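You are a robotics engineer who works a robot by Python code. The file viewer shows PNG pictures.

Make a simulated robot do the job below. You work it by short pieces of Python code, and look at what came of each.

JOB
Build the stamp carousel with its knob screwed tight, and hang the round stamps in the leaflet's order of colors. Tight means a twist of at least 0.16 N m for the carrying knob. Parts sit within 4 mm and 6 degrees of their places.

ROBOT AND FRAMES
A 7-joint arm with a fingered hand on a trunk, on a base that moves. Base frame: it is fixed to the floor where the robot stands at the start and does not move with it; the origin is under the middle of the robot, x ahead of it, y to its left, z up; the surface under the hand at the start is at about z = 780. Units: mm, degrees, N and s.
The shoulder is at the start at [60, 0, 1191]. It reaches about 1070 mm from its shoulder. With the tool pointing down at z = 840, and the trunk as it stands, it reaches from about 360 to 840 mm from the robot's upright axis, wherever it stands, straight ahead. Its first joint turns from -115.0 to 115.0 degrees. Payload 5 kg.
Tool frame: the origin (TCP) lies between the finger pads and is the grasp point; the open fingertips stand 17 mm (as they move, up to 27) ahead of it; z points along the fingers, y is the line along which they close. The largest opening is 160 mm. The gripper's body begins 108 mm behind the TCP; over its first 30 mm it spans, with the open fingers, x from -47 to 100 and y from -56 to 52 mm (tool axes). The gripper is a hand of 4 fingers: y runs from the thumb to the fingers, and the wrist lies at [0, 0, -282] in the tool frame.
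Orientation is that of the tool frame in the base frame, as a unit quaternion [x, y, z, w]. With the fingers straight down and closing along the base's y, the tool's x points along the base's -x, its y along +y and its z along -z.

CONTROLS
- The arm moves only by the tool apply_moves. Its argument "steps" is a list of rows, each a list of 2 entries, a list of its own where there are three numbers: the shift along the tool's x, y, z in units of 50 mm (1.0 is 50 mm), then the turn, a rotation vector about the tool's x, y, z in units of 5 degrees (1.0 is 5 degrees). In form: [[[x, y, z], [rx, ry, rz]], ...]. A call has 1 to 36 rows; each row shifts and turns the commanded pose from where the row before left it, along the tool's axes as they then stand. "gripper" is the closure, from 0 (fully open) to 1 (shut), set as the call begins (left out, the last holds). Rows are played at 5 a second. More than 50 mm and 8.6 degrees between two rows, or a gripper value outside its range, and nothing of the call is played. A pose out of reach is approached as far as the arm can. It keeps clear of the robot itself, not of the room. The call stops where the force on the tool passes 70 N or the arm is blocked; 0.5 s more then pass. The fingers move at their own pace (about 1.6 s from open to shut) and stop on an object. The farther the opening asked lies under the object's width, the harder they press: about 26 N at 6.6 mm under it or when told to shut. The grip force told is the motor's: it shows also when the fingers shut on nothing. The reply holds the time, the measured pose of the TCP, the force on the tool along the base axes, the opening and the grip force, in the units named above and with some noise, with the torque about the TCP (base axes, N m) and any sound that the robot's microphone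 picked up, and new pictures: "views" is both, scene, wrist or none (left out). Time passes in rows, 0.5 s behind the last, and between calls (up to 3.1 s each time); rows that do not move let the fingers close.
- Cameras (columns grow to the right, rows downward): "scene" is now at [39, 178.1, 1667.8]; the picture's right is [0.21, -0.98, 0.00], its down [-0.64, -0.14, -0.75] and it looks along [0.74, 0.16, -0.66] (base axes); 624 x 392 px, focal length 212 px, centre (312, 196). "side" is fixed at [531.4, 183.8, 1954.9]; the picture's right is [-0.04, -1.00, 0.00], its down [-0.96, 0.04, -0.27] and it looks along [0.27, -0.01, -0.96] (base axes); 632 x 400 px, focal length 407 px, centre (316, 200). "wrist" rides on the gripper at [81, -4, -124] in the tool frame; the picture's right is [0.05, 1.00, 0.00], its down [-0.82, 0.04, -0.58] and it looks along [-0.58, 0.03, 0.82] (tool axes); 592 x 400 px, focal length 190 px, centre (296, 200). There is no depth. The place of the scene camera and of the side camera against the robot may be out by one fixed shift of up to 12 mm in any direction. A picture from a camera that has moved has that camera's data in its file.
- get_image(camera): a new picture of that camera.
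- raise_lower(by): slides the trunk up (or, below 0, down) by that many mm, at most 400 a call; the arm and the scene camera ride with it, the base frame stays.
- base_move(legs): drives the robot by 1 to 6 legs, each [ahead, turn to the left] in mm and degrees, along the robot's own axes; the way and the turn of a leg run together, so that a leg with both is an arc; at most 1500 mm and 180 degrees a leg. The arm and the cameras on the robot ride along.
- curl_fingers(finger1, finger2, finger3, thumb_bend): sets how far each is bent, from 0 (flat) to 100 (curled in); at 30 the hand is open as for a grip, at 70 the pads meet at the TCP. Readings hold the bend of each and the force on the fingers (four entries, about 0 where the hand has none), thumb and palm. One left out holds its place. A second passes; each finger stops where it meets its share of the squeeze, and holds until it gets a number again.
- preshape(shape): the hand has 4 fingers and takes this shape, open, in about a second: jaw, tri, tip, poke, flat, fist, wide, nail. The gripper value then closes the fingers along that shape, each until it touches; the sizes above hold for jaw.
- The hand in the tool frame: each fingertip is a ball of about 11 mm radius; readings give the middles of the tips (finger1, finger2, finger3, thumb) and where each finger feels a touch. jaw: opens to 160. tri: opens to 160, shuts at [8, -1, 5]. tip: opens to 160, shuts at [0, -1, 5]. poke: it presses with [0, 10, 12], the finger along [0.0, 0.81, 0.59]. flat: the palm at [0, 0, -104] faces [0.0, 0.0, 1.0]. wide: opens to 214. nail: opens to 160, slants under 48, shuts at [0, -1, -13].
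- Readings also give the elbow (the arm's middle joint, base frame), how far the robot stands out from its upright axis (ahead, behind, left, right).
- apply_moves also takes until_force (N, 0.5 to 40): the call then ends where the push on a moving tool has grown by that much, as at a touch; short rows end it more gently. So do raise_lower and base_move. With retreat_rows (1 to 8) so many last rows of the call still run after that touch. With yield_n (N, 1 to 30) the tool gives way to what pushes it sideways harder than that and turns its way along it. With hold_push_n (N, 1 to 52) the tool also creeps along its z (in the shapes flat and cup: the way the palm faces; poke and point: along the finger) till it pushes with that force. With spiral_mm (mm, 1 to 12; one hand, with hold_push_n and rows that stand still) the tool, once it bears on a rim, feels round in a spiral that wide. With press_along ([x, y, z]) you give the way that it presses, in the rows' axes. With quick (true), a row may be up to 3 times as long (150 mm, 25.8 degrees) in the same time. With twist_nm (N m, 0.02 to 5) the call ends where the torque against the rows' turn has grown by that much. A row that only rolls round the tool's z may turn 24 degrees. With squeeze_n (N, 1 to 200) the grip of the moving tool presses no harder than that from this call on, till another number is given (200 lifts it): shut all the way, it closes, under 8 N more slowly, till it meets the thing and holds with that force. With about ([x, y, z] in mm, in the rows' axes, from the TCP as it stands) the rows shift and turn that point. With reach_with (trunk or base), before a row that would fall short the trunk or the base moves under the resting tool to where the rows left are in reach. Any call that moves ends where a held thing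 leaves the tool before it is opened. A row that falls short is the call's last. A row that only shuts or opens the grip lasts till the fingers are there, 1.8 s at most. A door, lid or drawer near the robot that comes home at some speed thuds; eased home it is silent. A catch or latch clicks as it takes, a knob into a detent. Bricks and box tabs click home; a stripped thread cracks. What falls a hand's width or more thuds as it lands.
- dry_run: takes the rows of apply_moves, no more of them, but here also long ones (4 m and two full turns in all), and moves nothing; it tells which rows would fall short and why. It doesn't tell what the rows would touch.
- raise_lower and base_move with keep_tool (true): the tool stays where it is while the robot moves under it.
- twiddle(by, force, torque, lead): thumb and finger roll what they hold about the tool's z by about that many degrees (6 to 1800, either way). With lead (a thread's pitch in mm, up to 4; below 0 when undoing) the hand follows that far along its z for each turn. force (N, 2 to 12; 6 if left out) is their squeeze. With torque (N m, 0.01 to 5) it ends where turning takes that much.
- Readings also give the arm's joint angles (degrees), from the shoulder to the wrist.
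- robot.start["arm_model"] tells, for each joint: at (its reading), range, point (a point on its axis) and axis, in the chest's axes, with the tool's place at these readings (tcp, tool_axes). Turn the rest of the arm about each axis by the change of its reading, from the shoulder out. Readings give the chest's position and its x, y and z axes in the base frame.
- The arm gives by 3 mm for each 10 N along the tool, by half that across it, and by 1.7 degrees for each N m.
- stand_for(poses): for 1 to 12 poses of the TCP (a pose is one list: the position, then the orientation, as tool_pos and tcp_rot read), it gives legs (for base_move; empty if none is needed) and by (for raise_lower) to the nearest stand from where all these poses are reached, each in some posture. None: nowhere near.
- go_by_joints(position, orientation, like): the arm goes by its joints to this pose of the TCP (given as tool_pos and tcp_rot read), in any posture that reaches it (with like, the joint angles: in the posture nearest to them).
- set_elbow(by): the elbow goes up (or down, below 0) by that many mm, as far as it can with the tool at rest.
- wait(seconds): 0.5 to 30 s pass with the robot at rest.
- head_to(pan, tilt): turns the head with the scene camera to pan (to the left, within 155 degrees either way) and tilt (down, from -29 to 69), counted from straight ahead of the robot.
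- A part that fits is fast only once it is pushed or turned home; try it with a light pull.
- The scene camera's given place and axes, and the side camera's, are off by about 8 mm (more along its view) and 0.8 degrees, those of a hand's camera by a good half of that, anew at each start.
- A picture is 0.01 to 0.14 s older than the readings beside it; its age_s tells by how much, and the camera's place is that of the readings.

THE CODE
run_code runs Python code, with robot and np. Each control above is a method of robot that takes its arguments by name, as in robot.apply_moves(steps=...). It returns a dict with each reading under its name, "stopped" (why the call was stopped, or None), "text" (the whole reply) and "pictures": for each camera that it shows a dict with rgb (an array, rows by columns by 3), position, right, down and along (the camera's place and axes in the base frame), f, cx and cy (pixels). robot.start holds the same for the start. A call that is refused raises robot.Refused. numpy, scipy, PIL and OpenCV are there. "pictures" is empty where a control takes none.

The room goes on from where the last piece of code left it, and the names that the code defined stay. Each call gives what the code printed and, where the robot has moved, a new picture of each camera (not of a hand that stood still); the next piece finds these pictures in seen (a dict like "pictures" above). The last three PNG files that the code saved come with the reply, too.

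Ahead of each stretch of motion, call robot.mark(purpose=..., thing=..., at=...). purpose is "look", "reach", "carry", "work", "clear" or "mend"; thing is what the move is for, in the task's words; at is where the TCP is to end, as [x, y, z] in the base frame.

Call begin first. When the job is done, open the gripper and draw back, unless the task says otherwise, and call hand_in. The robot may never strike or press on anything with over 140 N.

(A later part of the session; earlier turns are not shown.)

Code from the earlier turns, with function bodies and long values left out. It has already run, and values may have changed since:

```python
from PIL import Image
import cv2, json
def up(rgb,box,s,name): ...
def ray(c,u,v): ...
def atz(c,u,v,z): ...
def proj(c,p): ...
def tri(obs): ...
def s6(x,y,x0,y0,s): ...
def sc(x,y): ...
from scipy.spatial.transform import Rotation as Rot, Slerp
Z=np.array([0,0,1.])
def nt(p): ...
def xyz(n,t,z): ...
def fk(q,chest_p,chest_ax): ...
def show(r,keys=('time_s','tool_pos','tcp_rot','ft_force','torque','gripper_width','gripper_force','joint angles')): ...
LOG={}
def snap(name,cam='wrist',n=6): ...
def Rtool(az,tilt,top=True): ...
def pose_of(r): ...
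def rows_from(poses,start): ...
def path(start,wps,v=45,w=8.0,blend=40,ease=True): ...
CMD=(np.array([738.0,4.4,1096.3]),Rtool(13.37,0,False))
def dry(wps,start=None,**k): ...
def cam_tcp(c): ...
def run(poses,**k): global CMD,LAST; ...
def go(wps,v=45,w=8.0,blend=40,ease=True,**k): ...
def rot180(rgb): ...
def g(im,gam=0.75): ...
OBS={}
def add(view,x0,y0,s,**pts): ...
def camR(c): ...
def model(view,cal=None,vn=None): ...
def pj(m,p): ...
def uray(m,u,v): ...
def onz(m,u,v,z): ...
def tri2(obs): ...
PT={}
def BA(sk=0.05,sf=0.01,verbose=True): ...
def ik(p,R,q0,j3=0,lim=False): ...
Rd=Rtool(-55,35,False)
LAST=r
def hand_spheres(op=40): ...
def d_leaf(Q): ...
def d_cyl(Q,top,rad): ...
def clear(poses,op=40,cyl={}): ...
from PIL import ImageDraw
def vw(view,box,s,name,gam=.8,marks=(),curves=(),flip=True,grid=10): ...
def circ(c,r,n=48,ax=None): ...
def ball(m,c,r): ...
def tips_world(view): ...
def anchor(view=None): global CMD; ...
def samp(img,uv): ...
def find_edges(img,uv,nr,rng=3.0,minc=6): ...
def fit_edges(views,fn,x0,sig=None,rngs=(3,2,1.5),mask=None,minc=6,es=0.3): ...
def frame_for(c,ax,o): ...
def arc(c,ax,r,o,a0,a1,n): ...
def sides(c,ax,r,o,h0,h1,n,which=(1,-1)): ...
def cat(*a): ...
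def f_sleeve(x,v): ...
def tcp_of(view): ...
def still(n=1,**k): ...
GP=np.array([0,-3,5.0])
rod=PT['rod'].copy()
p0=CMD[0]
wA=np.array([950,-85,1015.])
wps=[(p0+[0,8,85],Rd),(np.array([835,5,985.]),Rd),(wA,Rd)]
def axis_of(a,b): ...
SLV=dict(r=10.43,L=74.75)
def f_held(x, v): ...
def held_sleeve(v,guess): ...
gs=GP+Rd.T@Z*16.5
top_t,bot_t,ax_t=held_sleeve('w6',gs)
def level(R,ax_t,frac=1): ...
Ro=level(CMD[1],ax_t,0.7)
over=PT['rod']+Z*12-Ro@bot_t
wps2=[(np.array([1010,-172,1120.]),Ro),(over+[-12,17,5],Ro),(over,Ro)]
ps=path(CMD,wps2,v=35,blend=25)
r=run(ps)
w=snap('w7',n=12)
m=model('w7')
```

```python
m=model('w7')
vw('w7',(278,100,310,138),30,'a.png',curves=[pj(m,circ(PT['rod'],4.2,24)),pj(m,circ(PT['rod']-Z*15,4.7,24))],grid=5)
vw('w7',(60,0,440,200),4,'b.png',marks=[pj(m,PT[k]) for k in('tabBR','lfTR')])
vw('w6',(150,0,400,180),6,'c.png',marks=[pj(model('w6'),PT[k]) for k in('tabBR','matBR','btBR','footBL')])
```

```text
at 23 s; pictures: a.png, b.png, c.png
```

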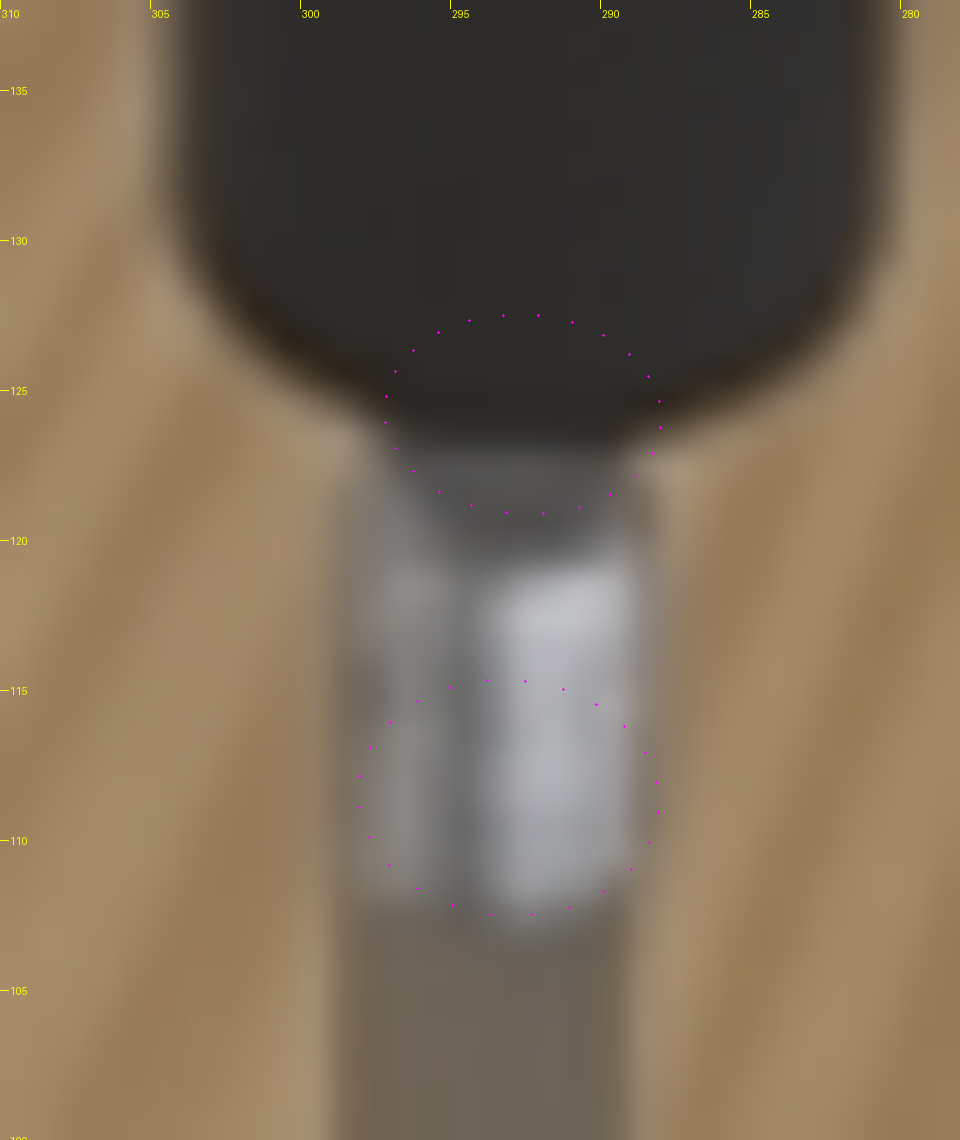

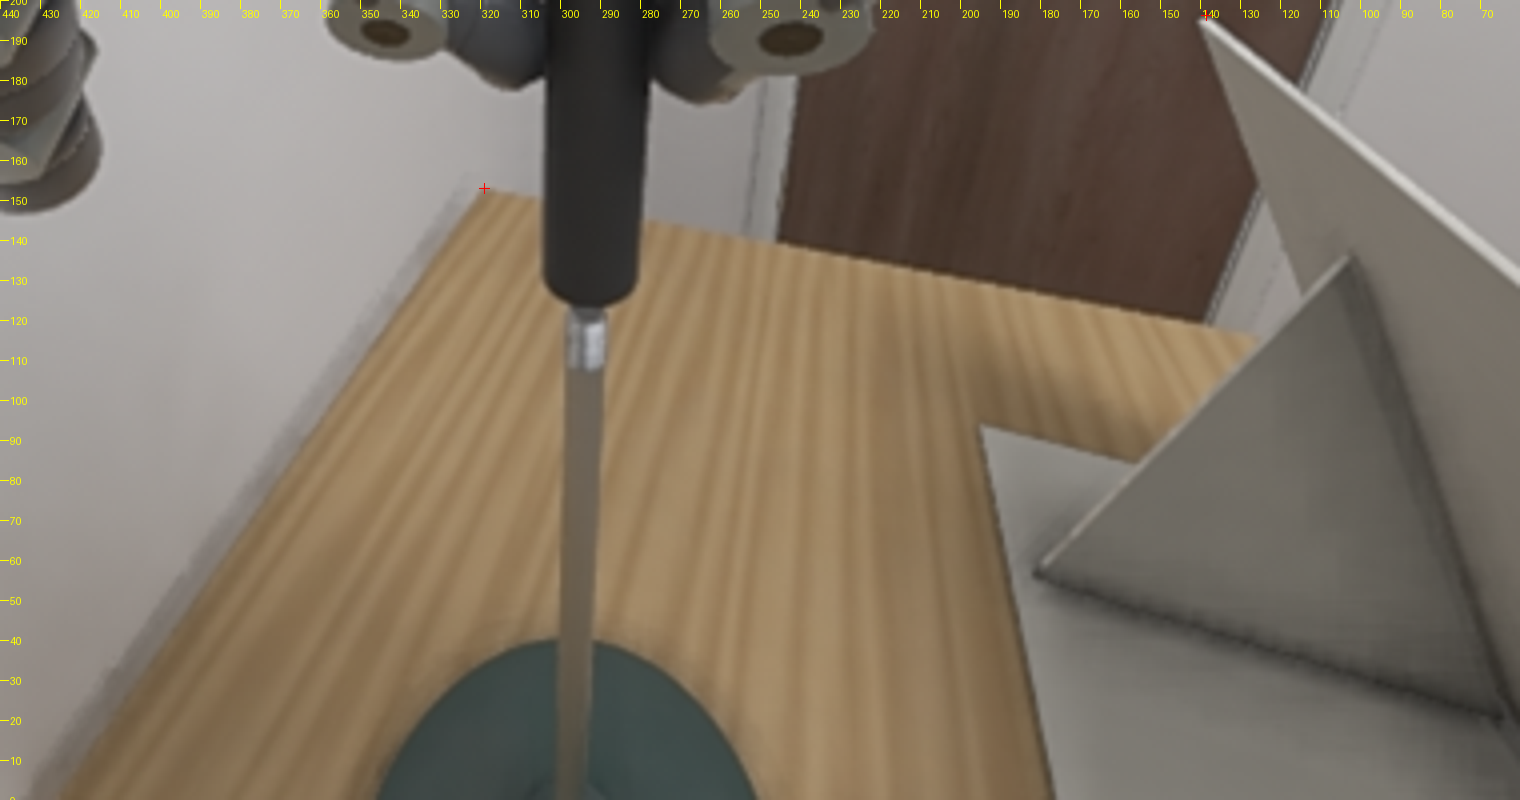

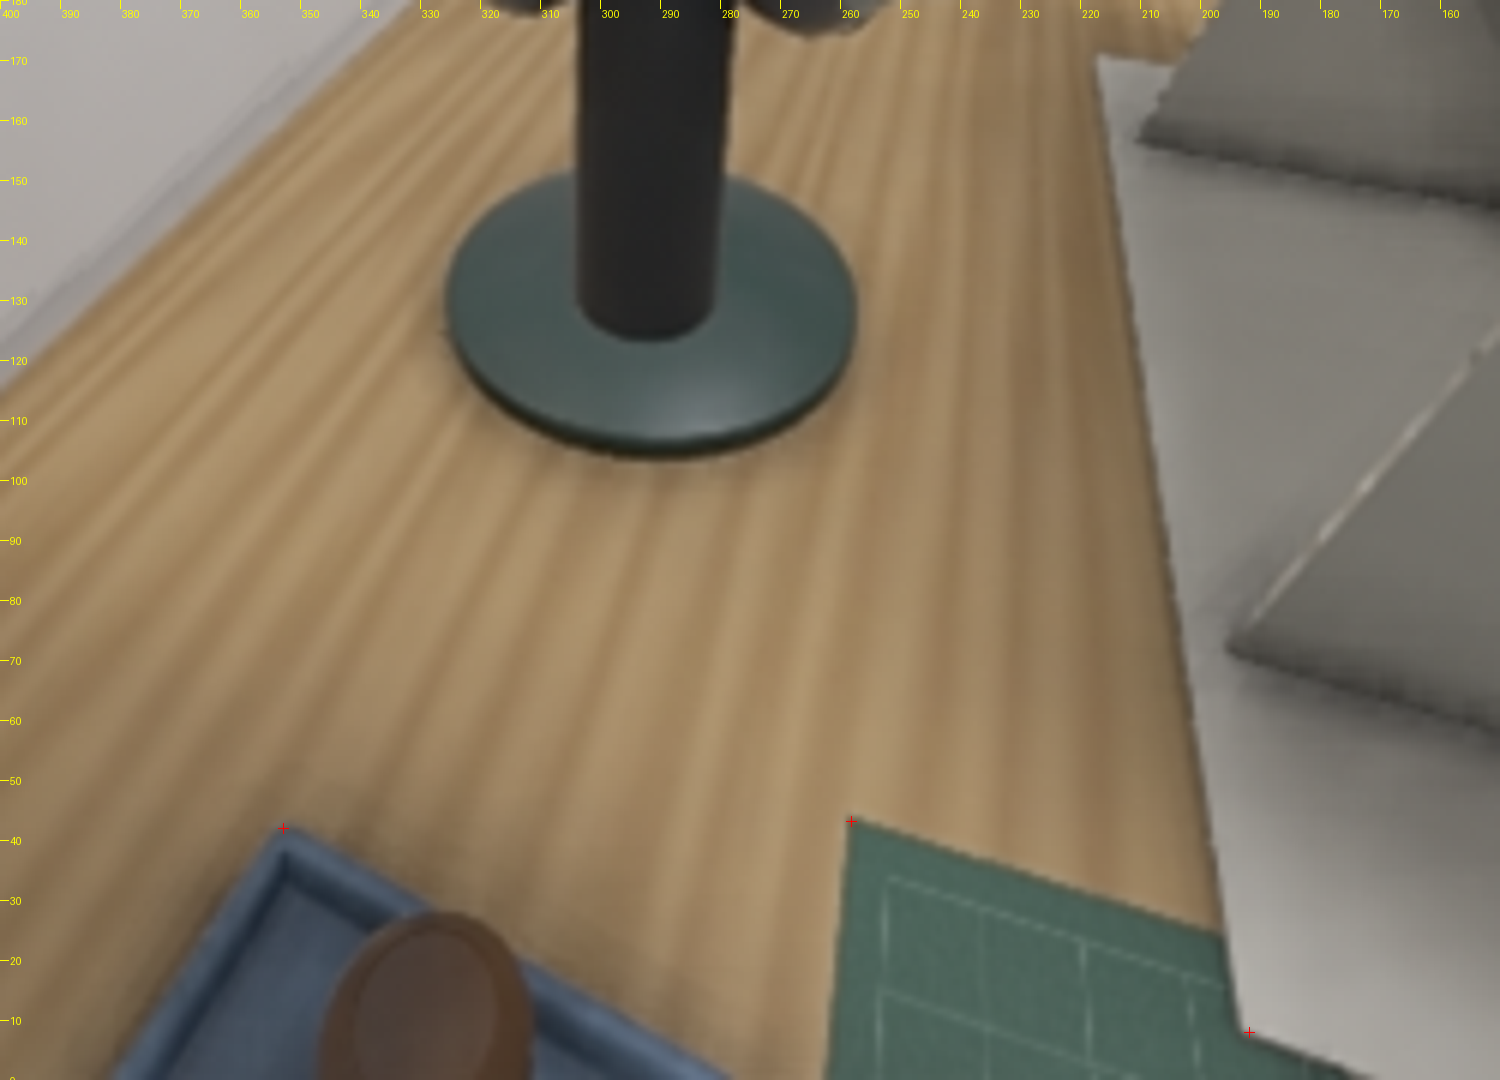

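```python
OBS[('w7','rod')]=(293.1,122.0);OBS[('w7','tabBR')]=(319.4,153.4);OBS[('w7','footBR')]=(195.6,94.3);OBS[('w6','footBR')]=(217.3,171.2);OBS[('w6','footBL')]=(193.3,8.0)
OBS[('w7','gus')]=(181.8,56.5);OBS[('w6','gus')]=(211.0,156.5)
BA(sk=1e-4,sf=1e-4);print(PT['rod'],PT['footBR'])
def f_base(x,v):
    o=model(v)[0];c=np.array([x[0],x[1],x[2]])
    if v=='w7': return arc(c+Z*x[4],Z,x[3],o,100,260,60)
    if v=='w6': return cat(arc(c,Z,x[3],o,-70,70,30),arc(c+Z*x[4],Z,x[3],o,95,150,15),arc(c+Z*x[4],Z,x[3],o,210,265,15))
    if v=='w4': return cat(arc(c,Z,x[3],o,-5,5,3),)
    return cat(arc(c,Z,x[3],o,-70,70,30),arc(c+Z*x[4],Z,x[3],o,100,170,15),arc(c+Z*x[4],Z,x[3],o,190,260,15))
xb,sd,inf=fit_edges(['w6','w7','s2'],f_base,[*PT['rod'][:2],781,68,5],rngs=(5,3,2,1.5));print(xb,sd,inf['n'],inf['med'],inf['inl'])
top_t,bot_t,ax_t=held_sleeve('w7',gs)
p,R=tcp_of('w7');b=p+R@bot_t
hd=np.array([np.cos(np.radians(-55)),np.sin(np.radians(-55)),0]);lf=np.cross(Z,hd)
print('bottom',b,'to rod: ahead,left,up',(PT['rod']-b)@hd,(PT['rod']-b)@lf,(PT['rod']-b)[2],' to base',(xb[:3]-b)@hd,(xb[:3]-b)@lf)
print(p,cam_tcp(LOG['w7'])[0],CMD[0])
```

```text
cost 79.18353425561288
w [-0.271 -0.15   0.018  1.631 -1.765  2.009  0.    -0.   ] +- [0.104 0.113 0.089 1.09  1.636 1.062 0.    0.   ]
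s [-0.441 -0.288  0.184 -6.83   4.552 12.193 -0.     0.   ] +- [0.191 0.188 0.156 3.174 3.085 2.302 0.    0.   ]
c [ 0.075 -0.858 -0.045 -8.328  4.044 -2.066  0.    -0.   ] +- [0.157 0.16  0.125 2.536 2.876 2.157 0.    0.   ]
c0 rms 0.23 [-0.03 -0.01 -0.02  0.01 -0.08  0.01] []
c2 rms 0.24 [ 0.03 -0.01  0.02 -0.05  0.1  -0.02] []
s2 rms 0.18 [-0.01 -0.01  0.   -0.03  0.02  0.05] []
w0 rms 0.26 [-0.12 -0.03  0.03 -0.04 -0.39 -0.19] []
w1 rms 0.21 [ 0.06  0.03  0.04 -0.05  0.26  0.02] []
w2 rms 0.02 [ 0.02 -0.01 -0.03  0.06 -0.09  0.11] []
w3 rms 0.33 [-0.11 -0.02 -0.04 -0.26 -0.25 -0.23] []
w4 rms 0.1 [0.   0.02 0.04 0.56 0.49 0.76] []
w6 rms 0.16 [ 0.09  0.05  0.01 -0.2  -0.61 -0.38] []
w7 rms 0.13 [ 0.03 -0.04 -0.06  0.01  0.53  0.05] []
[1063.674 -256.727 1038.208] [ 992.102 -554.577  784.328]
[1063.87  -258.021  782.353   74.907    6.068] [0.178 0.224 0.511 0.192 0.625] 169 0.14170752738829892 0.9940828402366864
w7 top(tool) [ -8.487  -2.831 -11.141] bot(tool) [32.935 -3.167 51.081] lean [-0.348 -0.198] sd [0.304 0.422 0.183 0.252 0.19 ] 86 0.13 0.97
bottom [1063.325 -256.812 1048.735] to rod: ahead,left,up 0.13021982125727732 0.3342536675955318 -10.527593665810627  to base 1.303044391404692 -0.24688796568695698
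[1064.967 -254.048 1109.511] [1064.92  -253.835 1109.109] [1065.802 -255.01  1111.746]
at 23 s; pictures: none, as the robot has not moved
```

```python
tg=CMD[0]+hd*0.6
ps=[(tg-Z*d,CMD[1]) for d in (4,8,12,16,20,25,30,35)]
r=run(ps,until_force=3.5)
w=snap('w8',n=8);m=model('w8')
top_t,bot_t,ax_t=held_sleeve('w8',gs)
p,R=tcp_of('w8');b=p+R@bot_t;print('to rod',(PT['rod']-b)@hd,(PT['rod']-b)@lf,(PT['rod']-b)[2])
vw('w8',(240,0,350,220),5,'a.png',marks=[pj(m,PT['rod'])])
```

```text
err [ 1.3  2.9 -0.9] 0.28 stopped: None | time_s=25.4 tool_pos=[1067.4, -252.6, 1075.8] tcp_rot=[0.44, 0.849, -0.132, 0.261] ft_force=[0.1, 0.1, 0.0] torque=[-0.03, 0.0, -0.03] gripper_width=16.6 gripper_force=12.0 joint angles=[21.7, 53.6, 17.5, 55.8, -68.5, 69.9, -33.3]
   extra {'touch': [None, [0.4, 8.1, 6.0], None, [-0.5, -12.4, 4.4]], "joints allow a turn about the tool's z of": [210.0, -140.0]}
w8 top(tool) [ -8.49   -2.846 -10.996] bot(tool) [32.407 -3.264 51.572] lean [-0.786 -0.539] sd [0.301 0.42  0.174 0.256 0.19 ] 85 0.08 0.99
to rod -2.2685959158042386 -2.1843838833512157 23.085198843398075
at 25 s; pictures: scene, wrist, side, a.png
```

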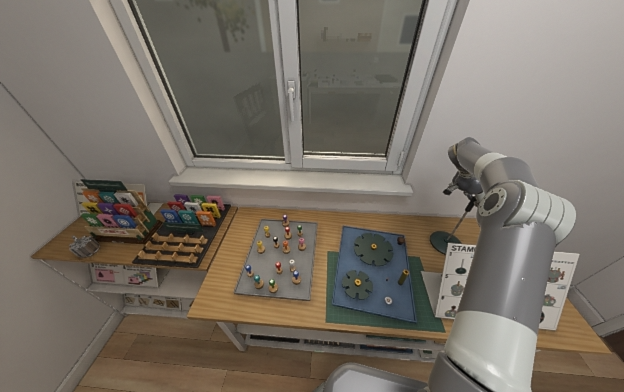

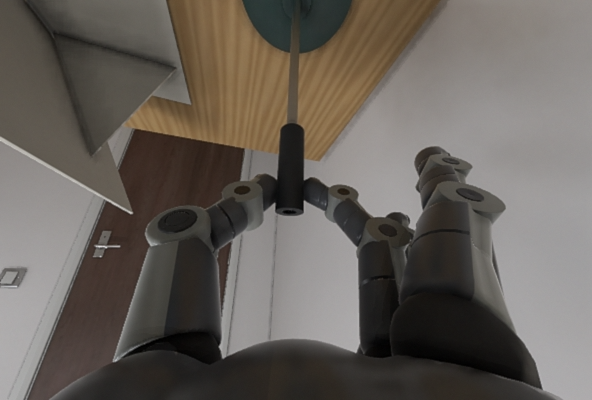

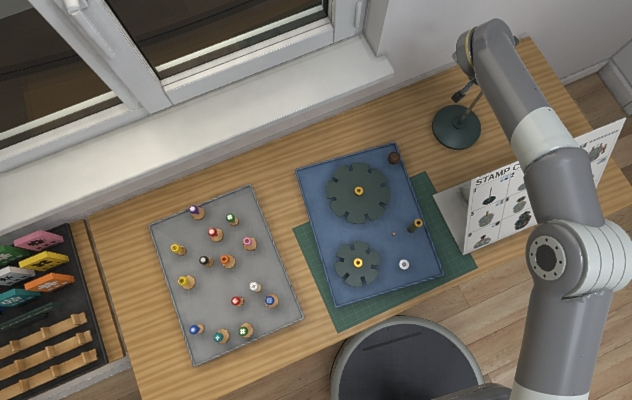

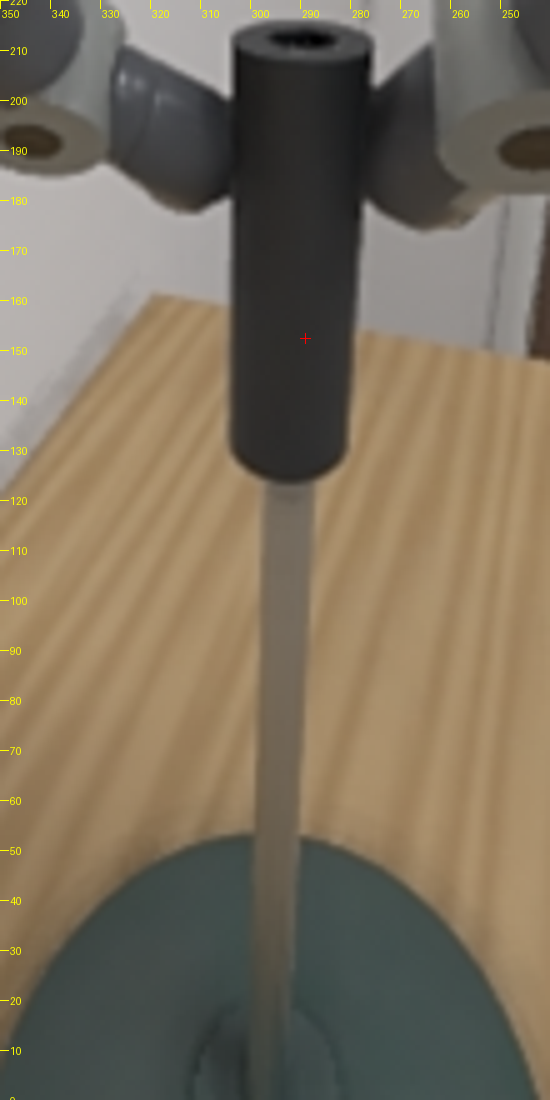

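```python
def f_base2(x,v):
    o=model(v)[0];c=np.array([x[0],x[1],xb[2]])
    return arc(c+Z*xb[4],Z,xb[3],o,90,270,70)
def f_rod(x,v,z0=830,z1=1000):
    o=model(v)[0];ax=axis_of(x[2],x[3]);c=np.array([x[0],x[1],900.])
    return sides(c,ax,x[4],o,z0-900,z1-900,40)
for v in('w7','w8'):
    x,sd,inf=fit_edges([v],f_base2,xb[:2],rngs=(5,3,2));d=np.append(x-xb[:2],0);print(v,'base',d@hd,d@lf,inf['med'])
    m=model(v);print(' tabBR',pj(m,PT['tabBR']),'footBR',pj(m,PT['footBR']))
vw('w8',(150,70,350,180),7,'a.png',marks=[pj(model('w8'),PT[k]) for k in('tabBR','footBR','gus')])
print(cam_tcp(LOG['w8'])[0],LAST['tool_pos'],fk(LAST['joint angles'],np.array(LAST['chest position']),LAST['chest axes'])[0],LAST['chest position'])
rd=LOG['w7']['read'];print(cam_tcp(LOG['w7'])[0],rd['tool_pos'],fk(rd['joint angles'],np.array(rd['chest position']),rd['chest axes'])[0],rd['chest position'])
```

```text
w7 base 0.15761067451324073 -0.12380585280349889 0.07792715528503205
 tabBR [319.471 153.121] footBR [195.454  94.339]
w8 base 2.6100412428804436 2.0437668869668464 0.08045814833533886
 tabBR [318.601 161.059] footBR [190.313 104.347]
[1067.947 -253.918 1076.011] [1067.4, -252.6, 1075.8] [1066.907 -253.864 1075.217] [200.0, -138.2, 1191.8]
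[1064.92  -253.835 1109.109] [1067.1, -253.8, 1109.5] [1066.072 -254.913 1110.376] [199.9, -138.1, 1191.8]
at 25 s; pictures: a.png
```

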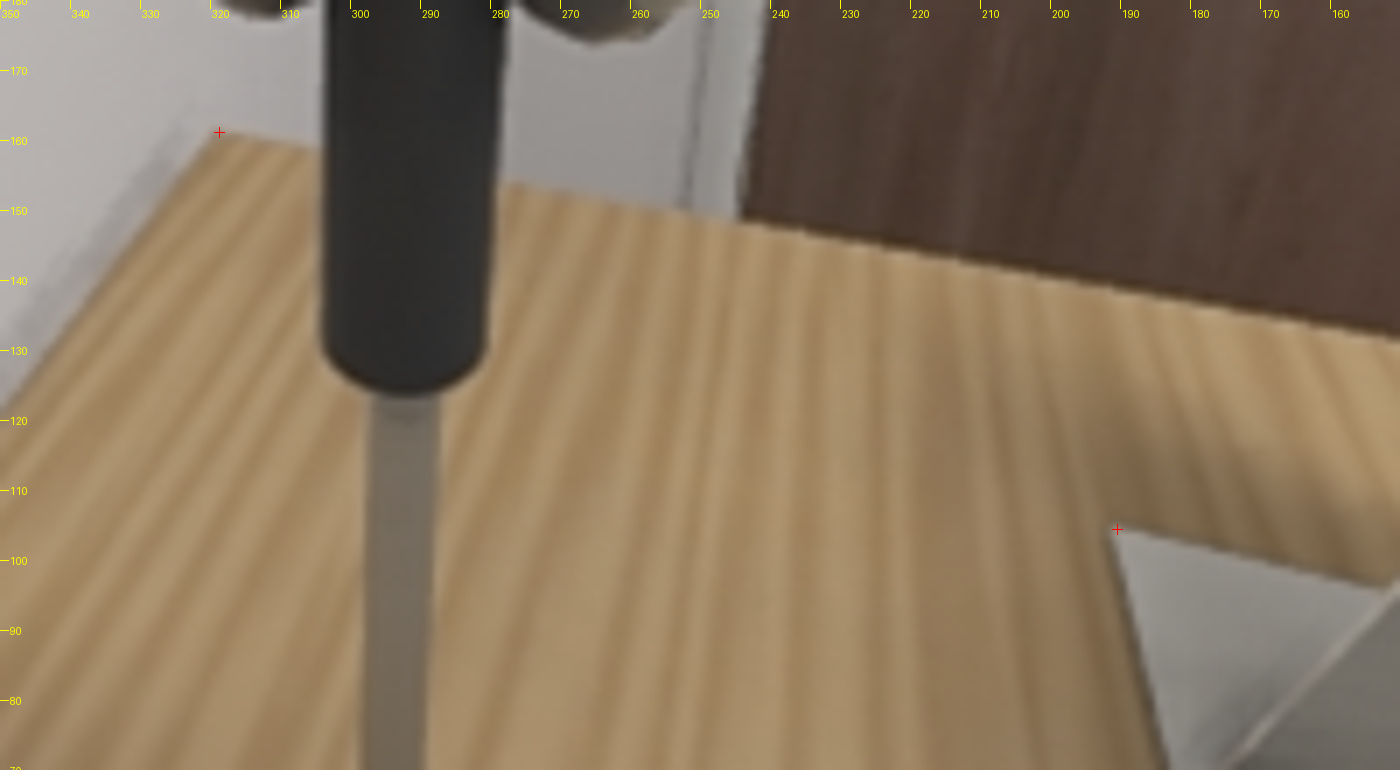

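```python
def fused(rd,c=None):
    p1,R1=pose_of(rd);p2,R2,_=fk(rd['joint angles'],np.array(rd['chest position']),rd['chest axes'])
    ps=[p1,p2];Rs=[R1,R2]
    if c is not None:
        a,b=cam_tcp(c);ps.append(a);Rs.append(b)
    return np.mean(ps,0),Rot.from_matrix(np.array(Rs)).mean().as_matrix()
p0,R0=CMD
r=run([(p0-Z*d,R0) for d in np.cumsum([8,12]+[16]*9+[12,8])])
print(r['ft_force'],nt(np.array(r['elbow'])))
if not r['stopped'] and np.linalg.norm(r['ft_force'])<3:
    p0,R0=CMD
    r=run([(p0-Z*d,R0) for d in np.cumsum([5]*3+[3]*8)],until_force=4)
w=snap('w9',n=8);m=model('w9')
top_t,bot_t,ax_t=held_sleeve('w9',gs)
p,R=fused(LAST,w);print('bottom',p+R@bot_t,'top',p+R@top_t)
up(rot180(g(w['rgb'],.85)),(0,0,592,400),2.6,'a.png')
```

```text
err [ 0.2  2.1 -0.8] 0.21 stopped: None | time_s=28.6 tool_pos=[1066.3, -253.4, 891.9] tcp_rot=[0.44, 0.849, -0.132, 0.26] ft_force=[1.0, 0.0, -0.4] torque=[0.0, -0.01, -0.03] gripper_width=16.6 gripper_force=12.6 joint angles=[20.5, 66.6, 14.3, 58.4, -72.4, 55.2, -15.8]
   extra {'touch': [None, [0.0, 7.9, 6.4], None, [-0.5, -12.6, 4.6]], "joints allow a turn about the tool's z of": [250.0, -150.0]}
[1.0, 0.0, -0.4] [ 527.479 -376.742 1311.4  ]
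!! stopped/short: stopped in row 7: the force on the tool changed by as much as was asked; the commanded pose now lies on the row's line, as far along as the tool got err [ 1.853  2.402 17.354] 0.20838563886089403
stopped: stopped in row 7: the force on the tool changed by as much as was asked; the commanded pose now lies on the row's line, as far along as the tool got | time_s=30.5 tool_pos=[1068.0, -253.1, 871.1] tcp_rot=[0.44, 0.849, -0.132, 0.26] ft_force=[-1.2, -0.9, 0.5] torque=[0.0, 0.01, 0.01] gripper_width=16.8 gripper_force=12.0 joint angles=[20.0, 68.7, 13.6, 57.3, -72.5, 54.1, -14.6]
   extra {'touch': [None, [-0.2, 7.9, 6.0], None, [0.4, -11.8, 3.5]], "joints allow a turn about the tool's z of": [240.0, -150.0], 'stopped in row 7': "the force on the tool changed by as much as was asked; the commanded pose now lies on the row's line, as far along as the tool got"}
w9 top(tool) [ -8.122  -2.749 -12.159] bot(tool) [32.295 -3.559 50.717] lean [-1.274 -0.492] sd [0.321 0.444 0.197 0.265 0.203] 81 0.1 0.86
bottom [1065.738 -257.054  811.338] top [1065.136 -255.449  886.068]
at 30 s; pictures: scene, wrist, side, a.png
```

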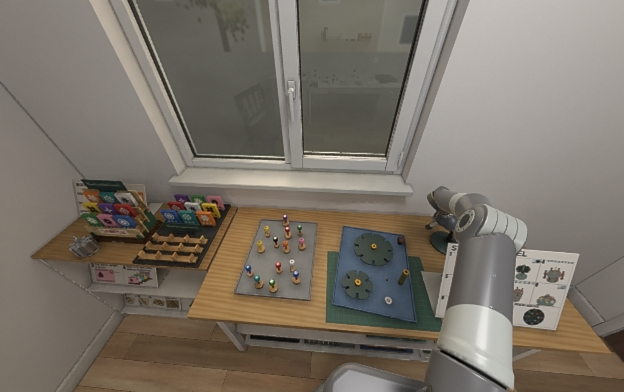

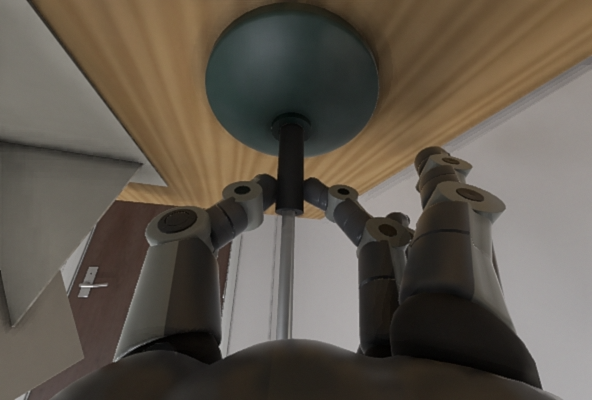

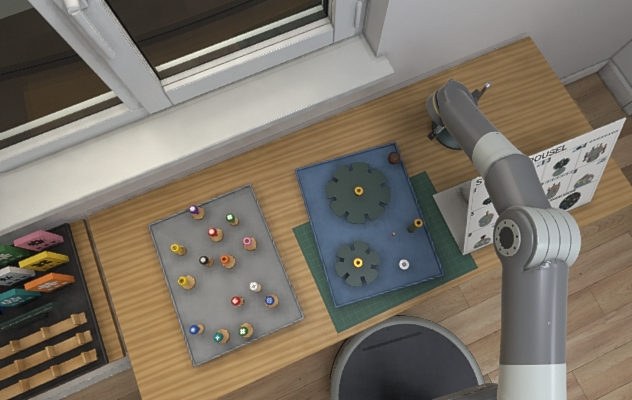

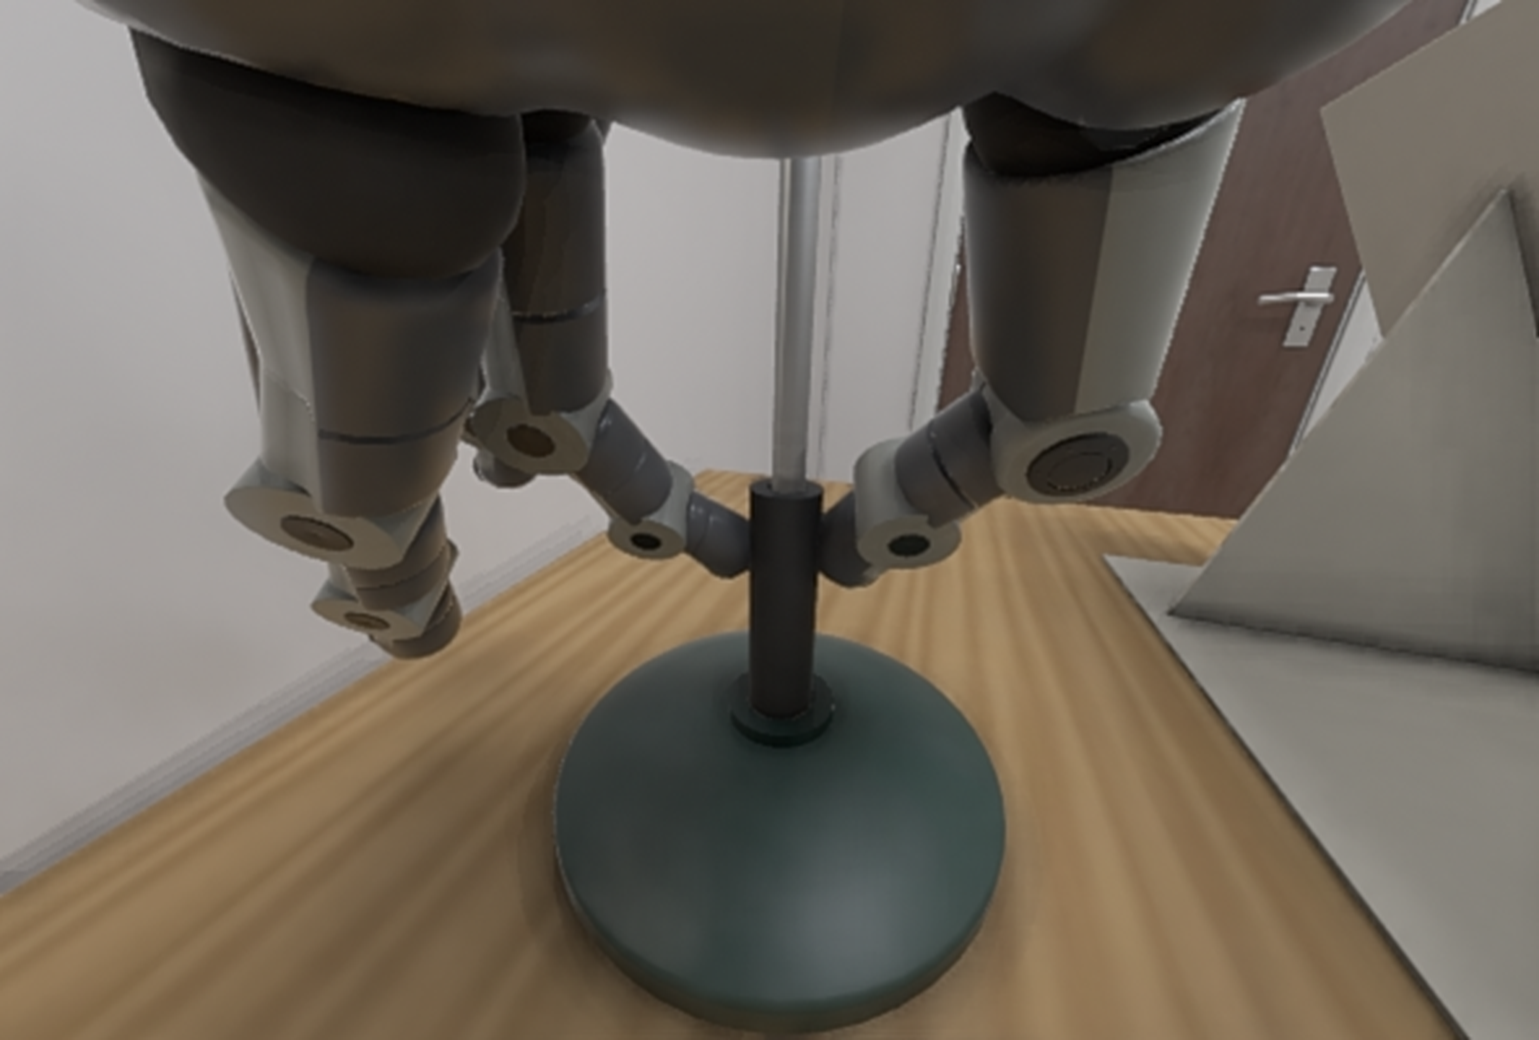

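```python
def ringarc(c,r,a0,a1,n):
    a=np.radians(np.linspace(a0,a1,n))[:,None];e1=np.array([1,0,0.]);e2=np.array([0,1,0.])
    return c+r*(np.cos(a)*e1+np.sin(a)*e2),-np.sin(a)*e1+np.cos(a)*e2
def seg(a,b,n):
    t=np.linspace(0,1,n)[:,None];d=(b-a)/np.linalg.norm(b-a);return a+(b-a)*t,np.tile(d,(n,1))
def rectify(view,c,half,z,s=5,name='a.png',curves=(),gam=.7):
    xs=np.arange(-half,half,1/s)+.5/s;X,Y=np.meshgrid(xs,xs)
    Pw=np.stack([c[0]-Y,c[1]-X,np.full_like(X,z)],-1)   # up = +x, left = +y
    m=model(view);uv=pj(m,Pw).astype(np.float32)
    im=cv2.remap(LOG[view]['rgb'].astype(np.float32),uv[...,0]-.5,uv[...,1]-.5,cv2.INTER_CUBIC)
    im=Image.fromarray(g(im,gam).astype(np.uint8));d=ImageDraw.Draw(im)
    for cv in curves:
        for p in cv:
            x,y=(half-(p[1]-c[1]))*s,(half-(p[0]-c[0]))*s;d.ellipse([x-1,y-1,x+1,y+1],fill='magenta')
    if name: im.save(name)
    return im
def f_hub(x,v):
    o=model(v)[0];top=np.array(x[:3])
    return cat(arc(top,Z,x[3],o,0,350,30),arc(top-Z*x[4],Z,x[3],o,-70,70,14) if v=='w3' else arc(top,Z,x[3],o,5,355,6))
xh,sd,inf=fit_edges(['w1','w3','s2'],f_hub,[*PT['big'],13.5,14]);print(xh,sd,inf['med'],inf['inl'])
zp=xh[2]-xh[4]
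a=rectify('w3',xh,105,zp,4,None,[circ([*xh[:2],0],90,90)]);b=rectify('w1',xh,105,zp,4,None,[circ([*xh[:2],0],90,90)])
im=Image.new('RGB',(1680,840));im.paste(a,(0,0));im.paste(b,(840,0));im.save('a.png')
xs_,sd,inf=fit_edges(['w1','s2','w0'],f_hub,[*PT['small'],13.5,14],sig=[99,99,99,99,.01]);print(xs_,sd,inf['med'],inf['inl'])
a=rectify('w3',xs_,80,zp,5,None,[circ([*xs_[:2],0],65,90)]);b=rectify('w1',xs_,80,zp,5,None,[circ([*xs_[:2],0],65,90)])
im=Image.new('RGB',(1600,800));im.paste(a,(0,0));im.paste(b,(800,0));im.save('b.png')
vw('w4',(340,0,592,215),5.5,'c.png',gam=.6)
```

```text
[861.047  61.394 820.569  12.158  15.136] [0.219 0.095 0.208 0.072 0.209] 0.11411731759181973 1.0
[655.852  77.68  816.656  12.096  14.   ] [0.135 0.177 0.609 0.101 0.01 ] 0.2587249271482226 0.9259259259259259
at 30 s; pictures: a.png, b.png, c.png
```

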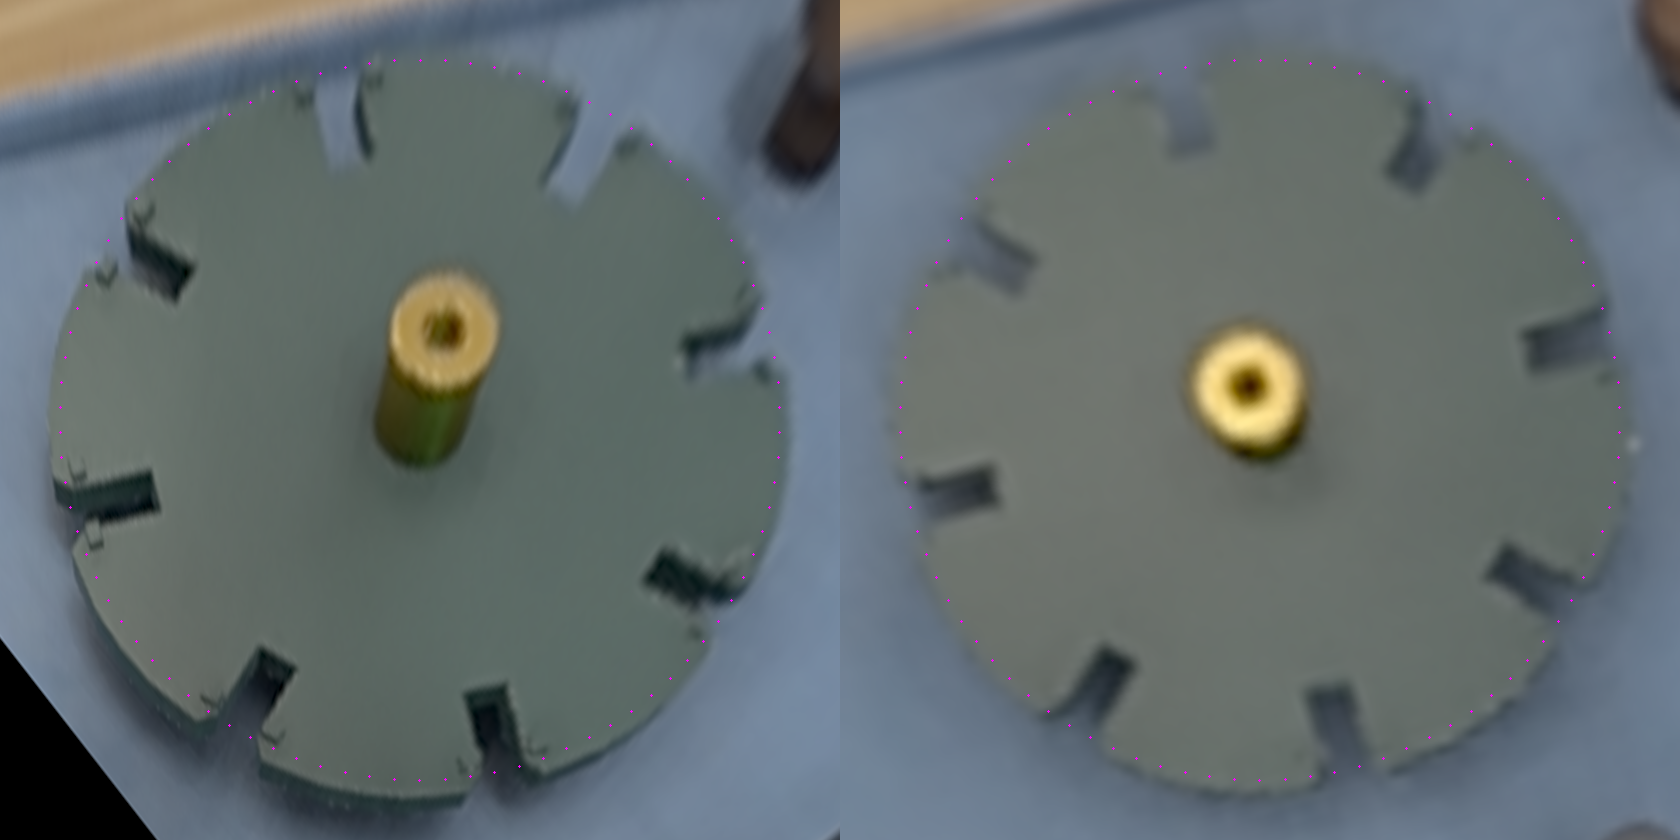

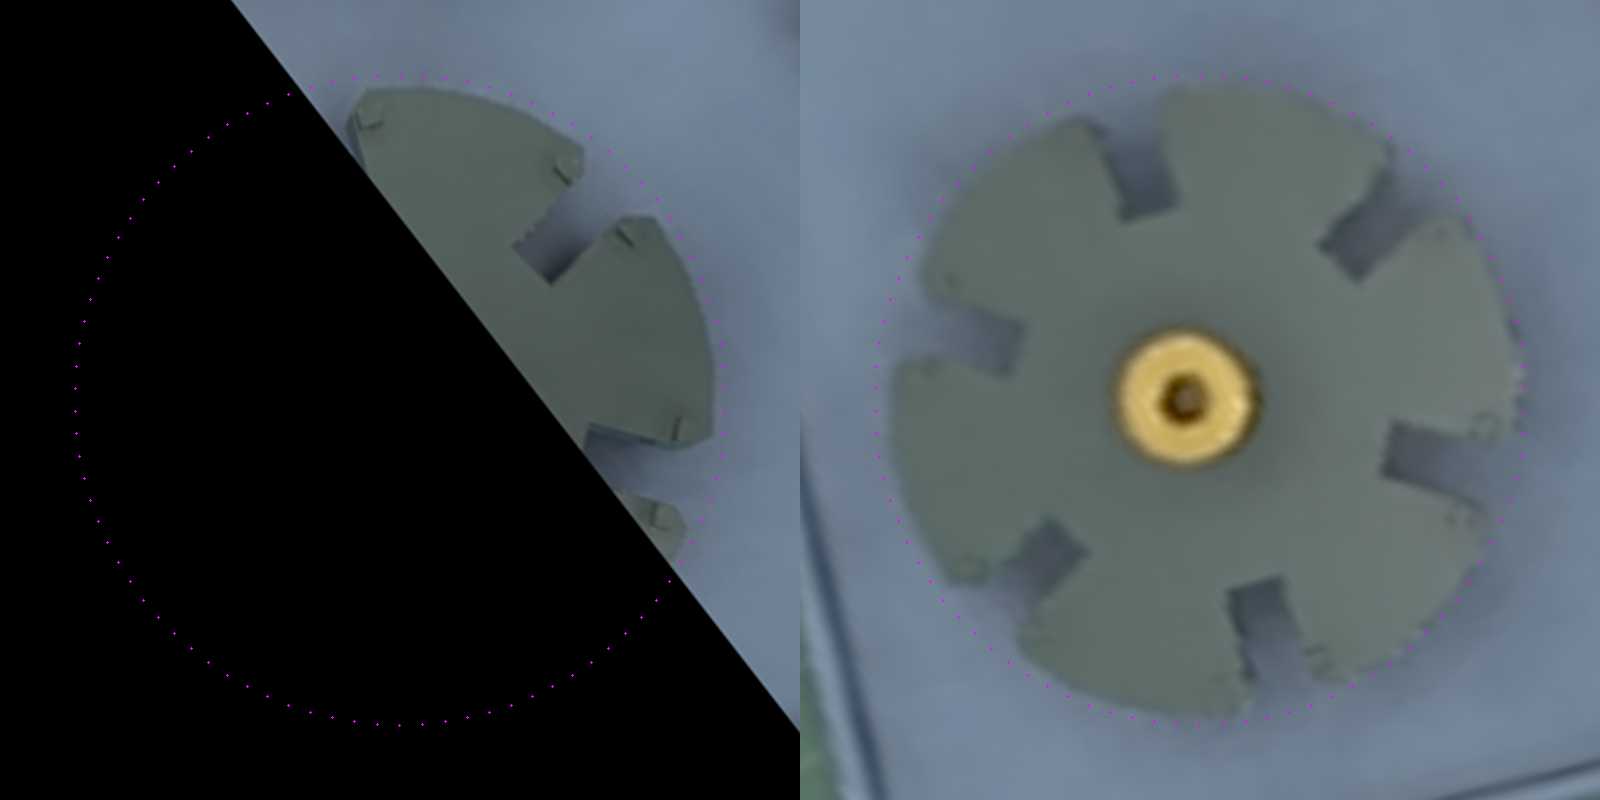

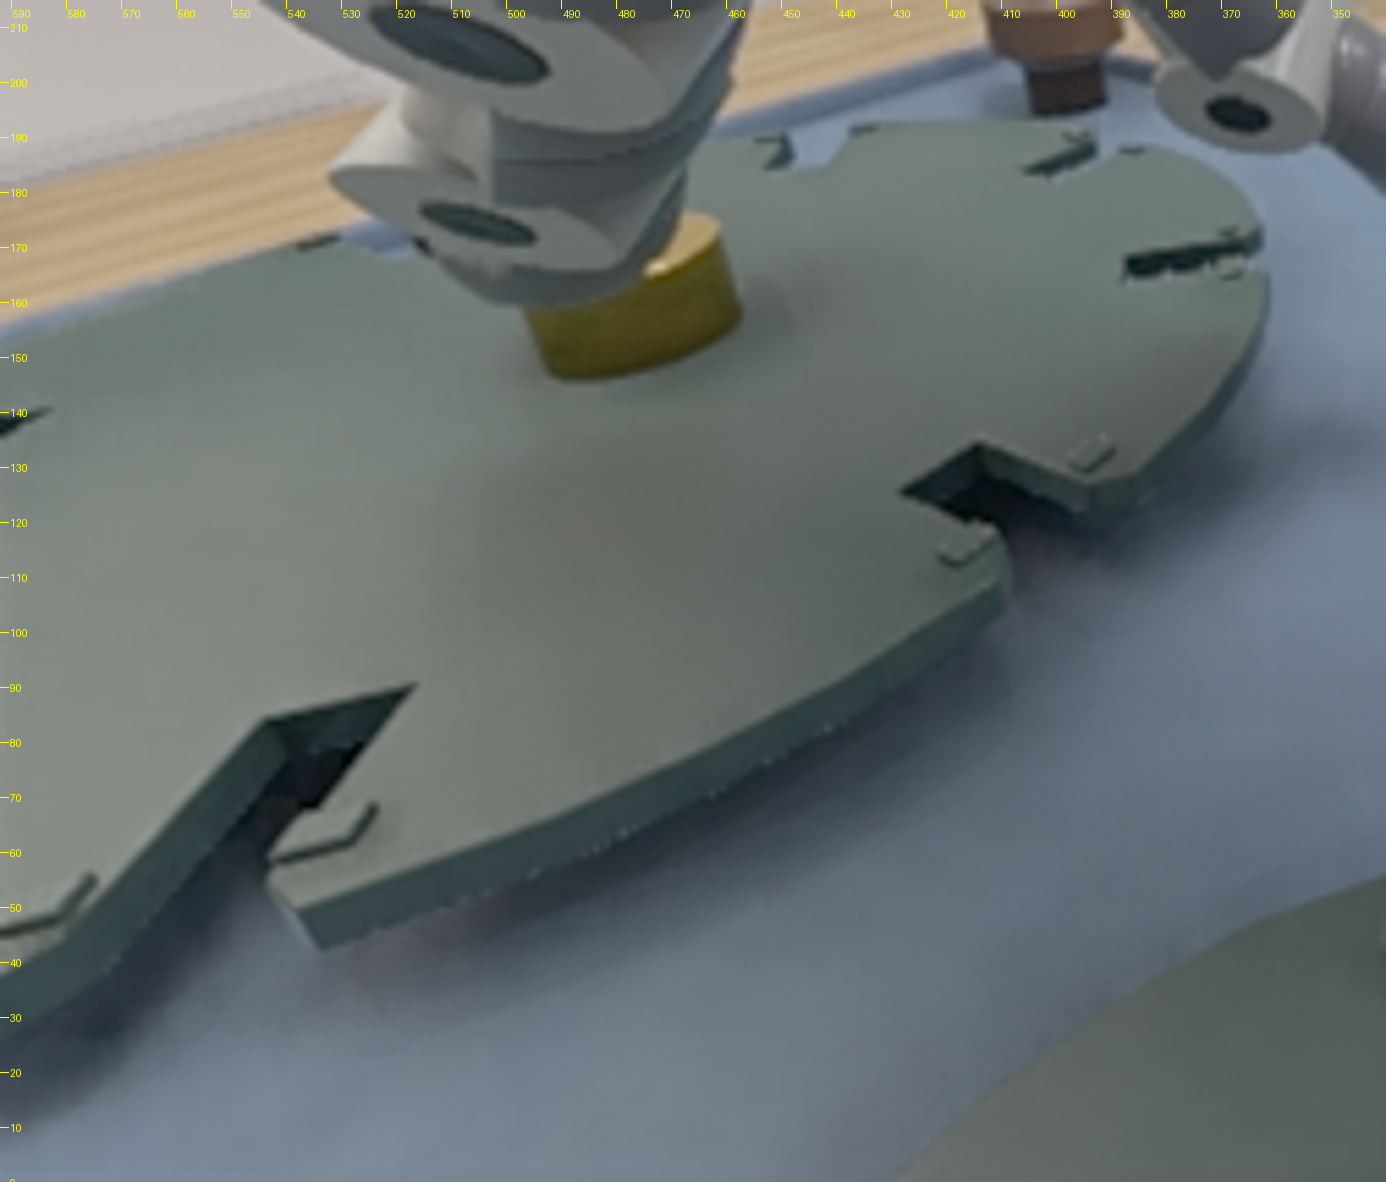

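```python
vw('s2',(320,20,430,110),10,'a.png')
vw('c2',(370,165,440,215),14,'b.png')
vw('w1',(220,270,300,330),12,'c.png')
```

```text
at 30 s; pictures: a.png, b.png, c.png
```

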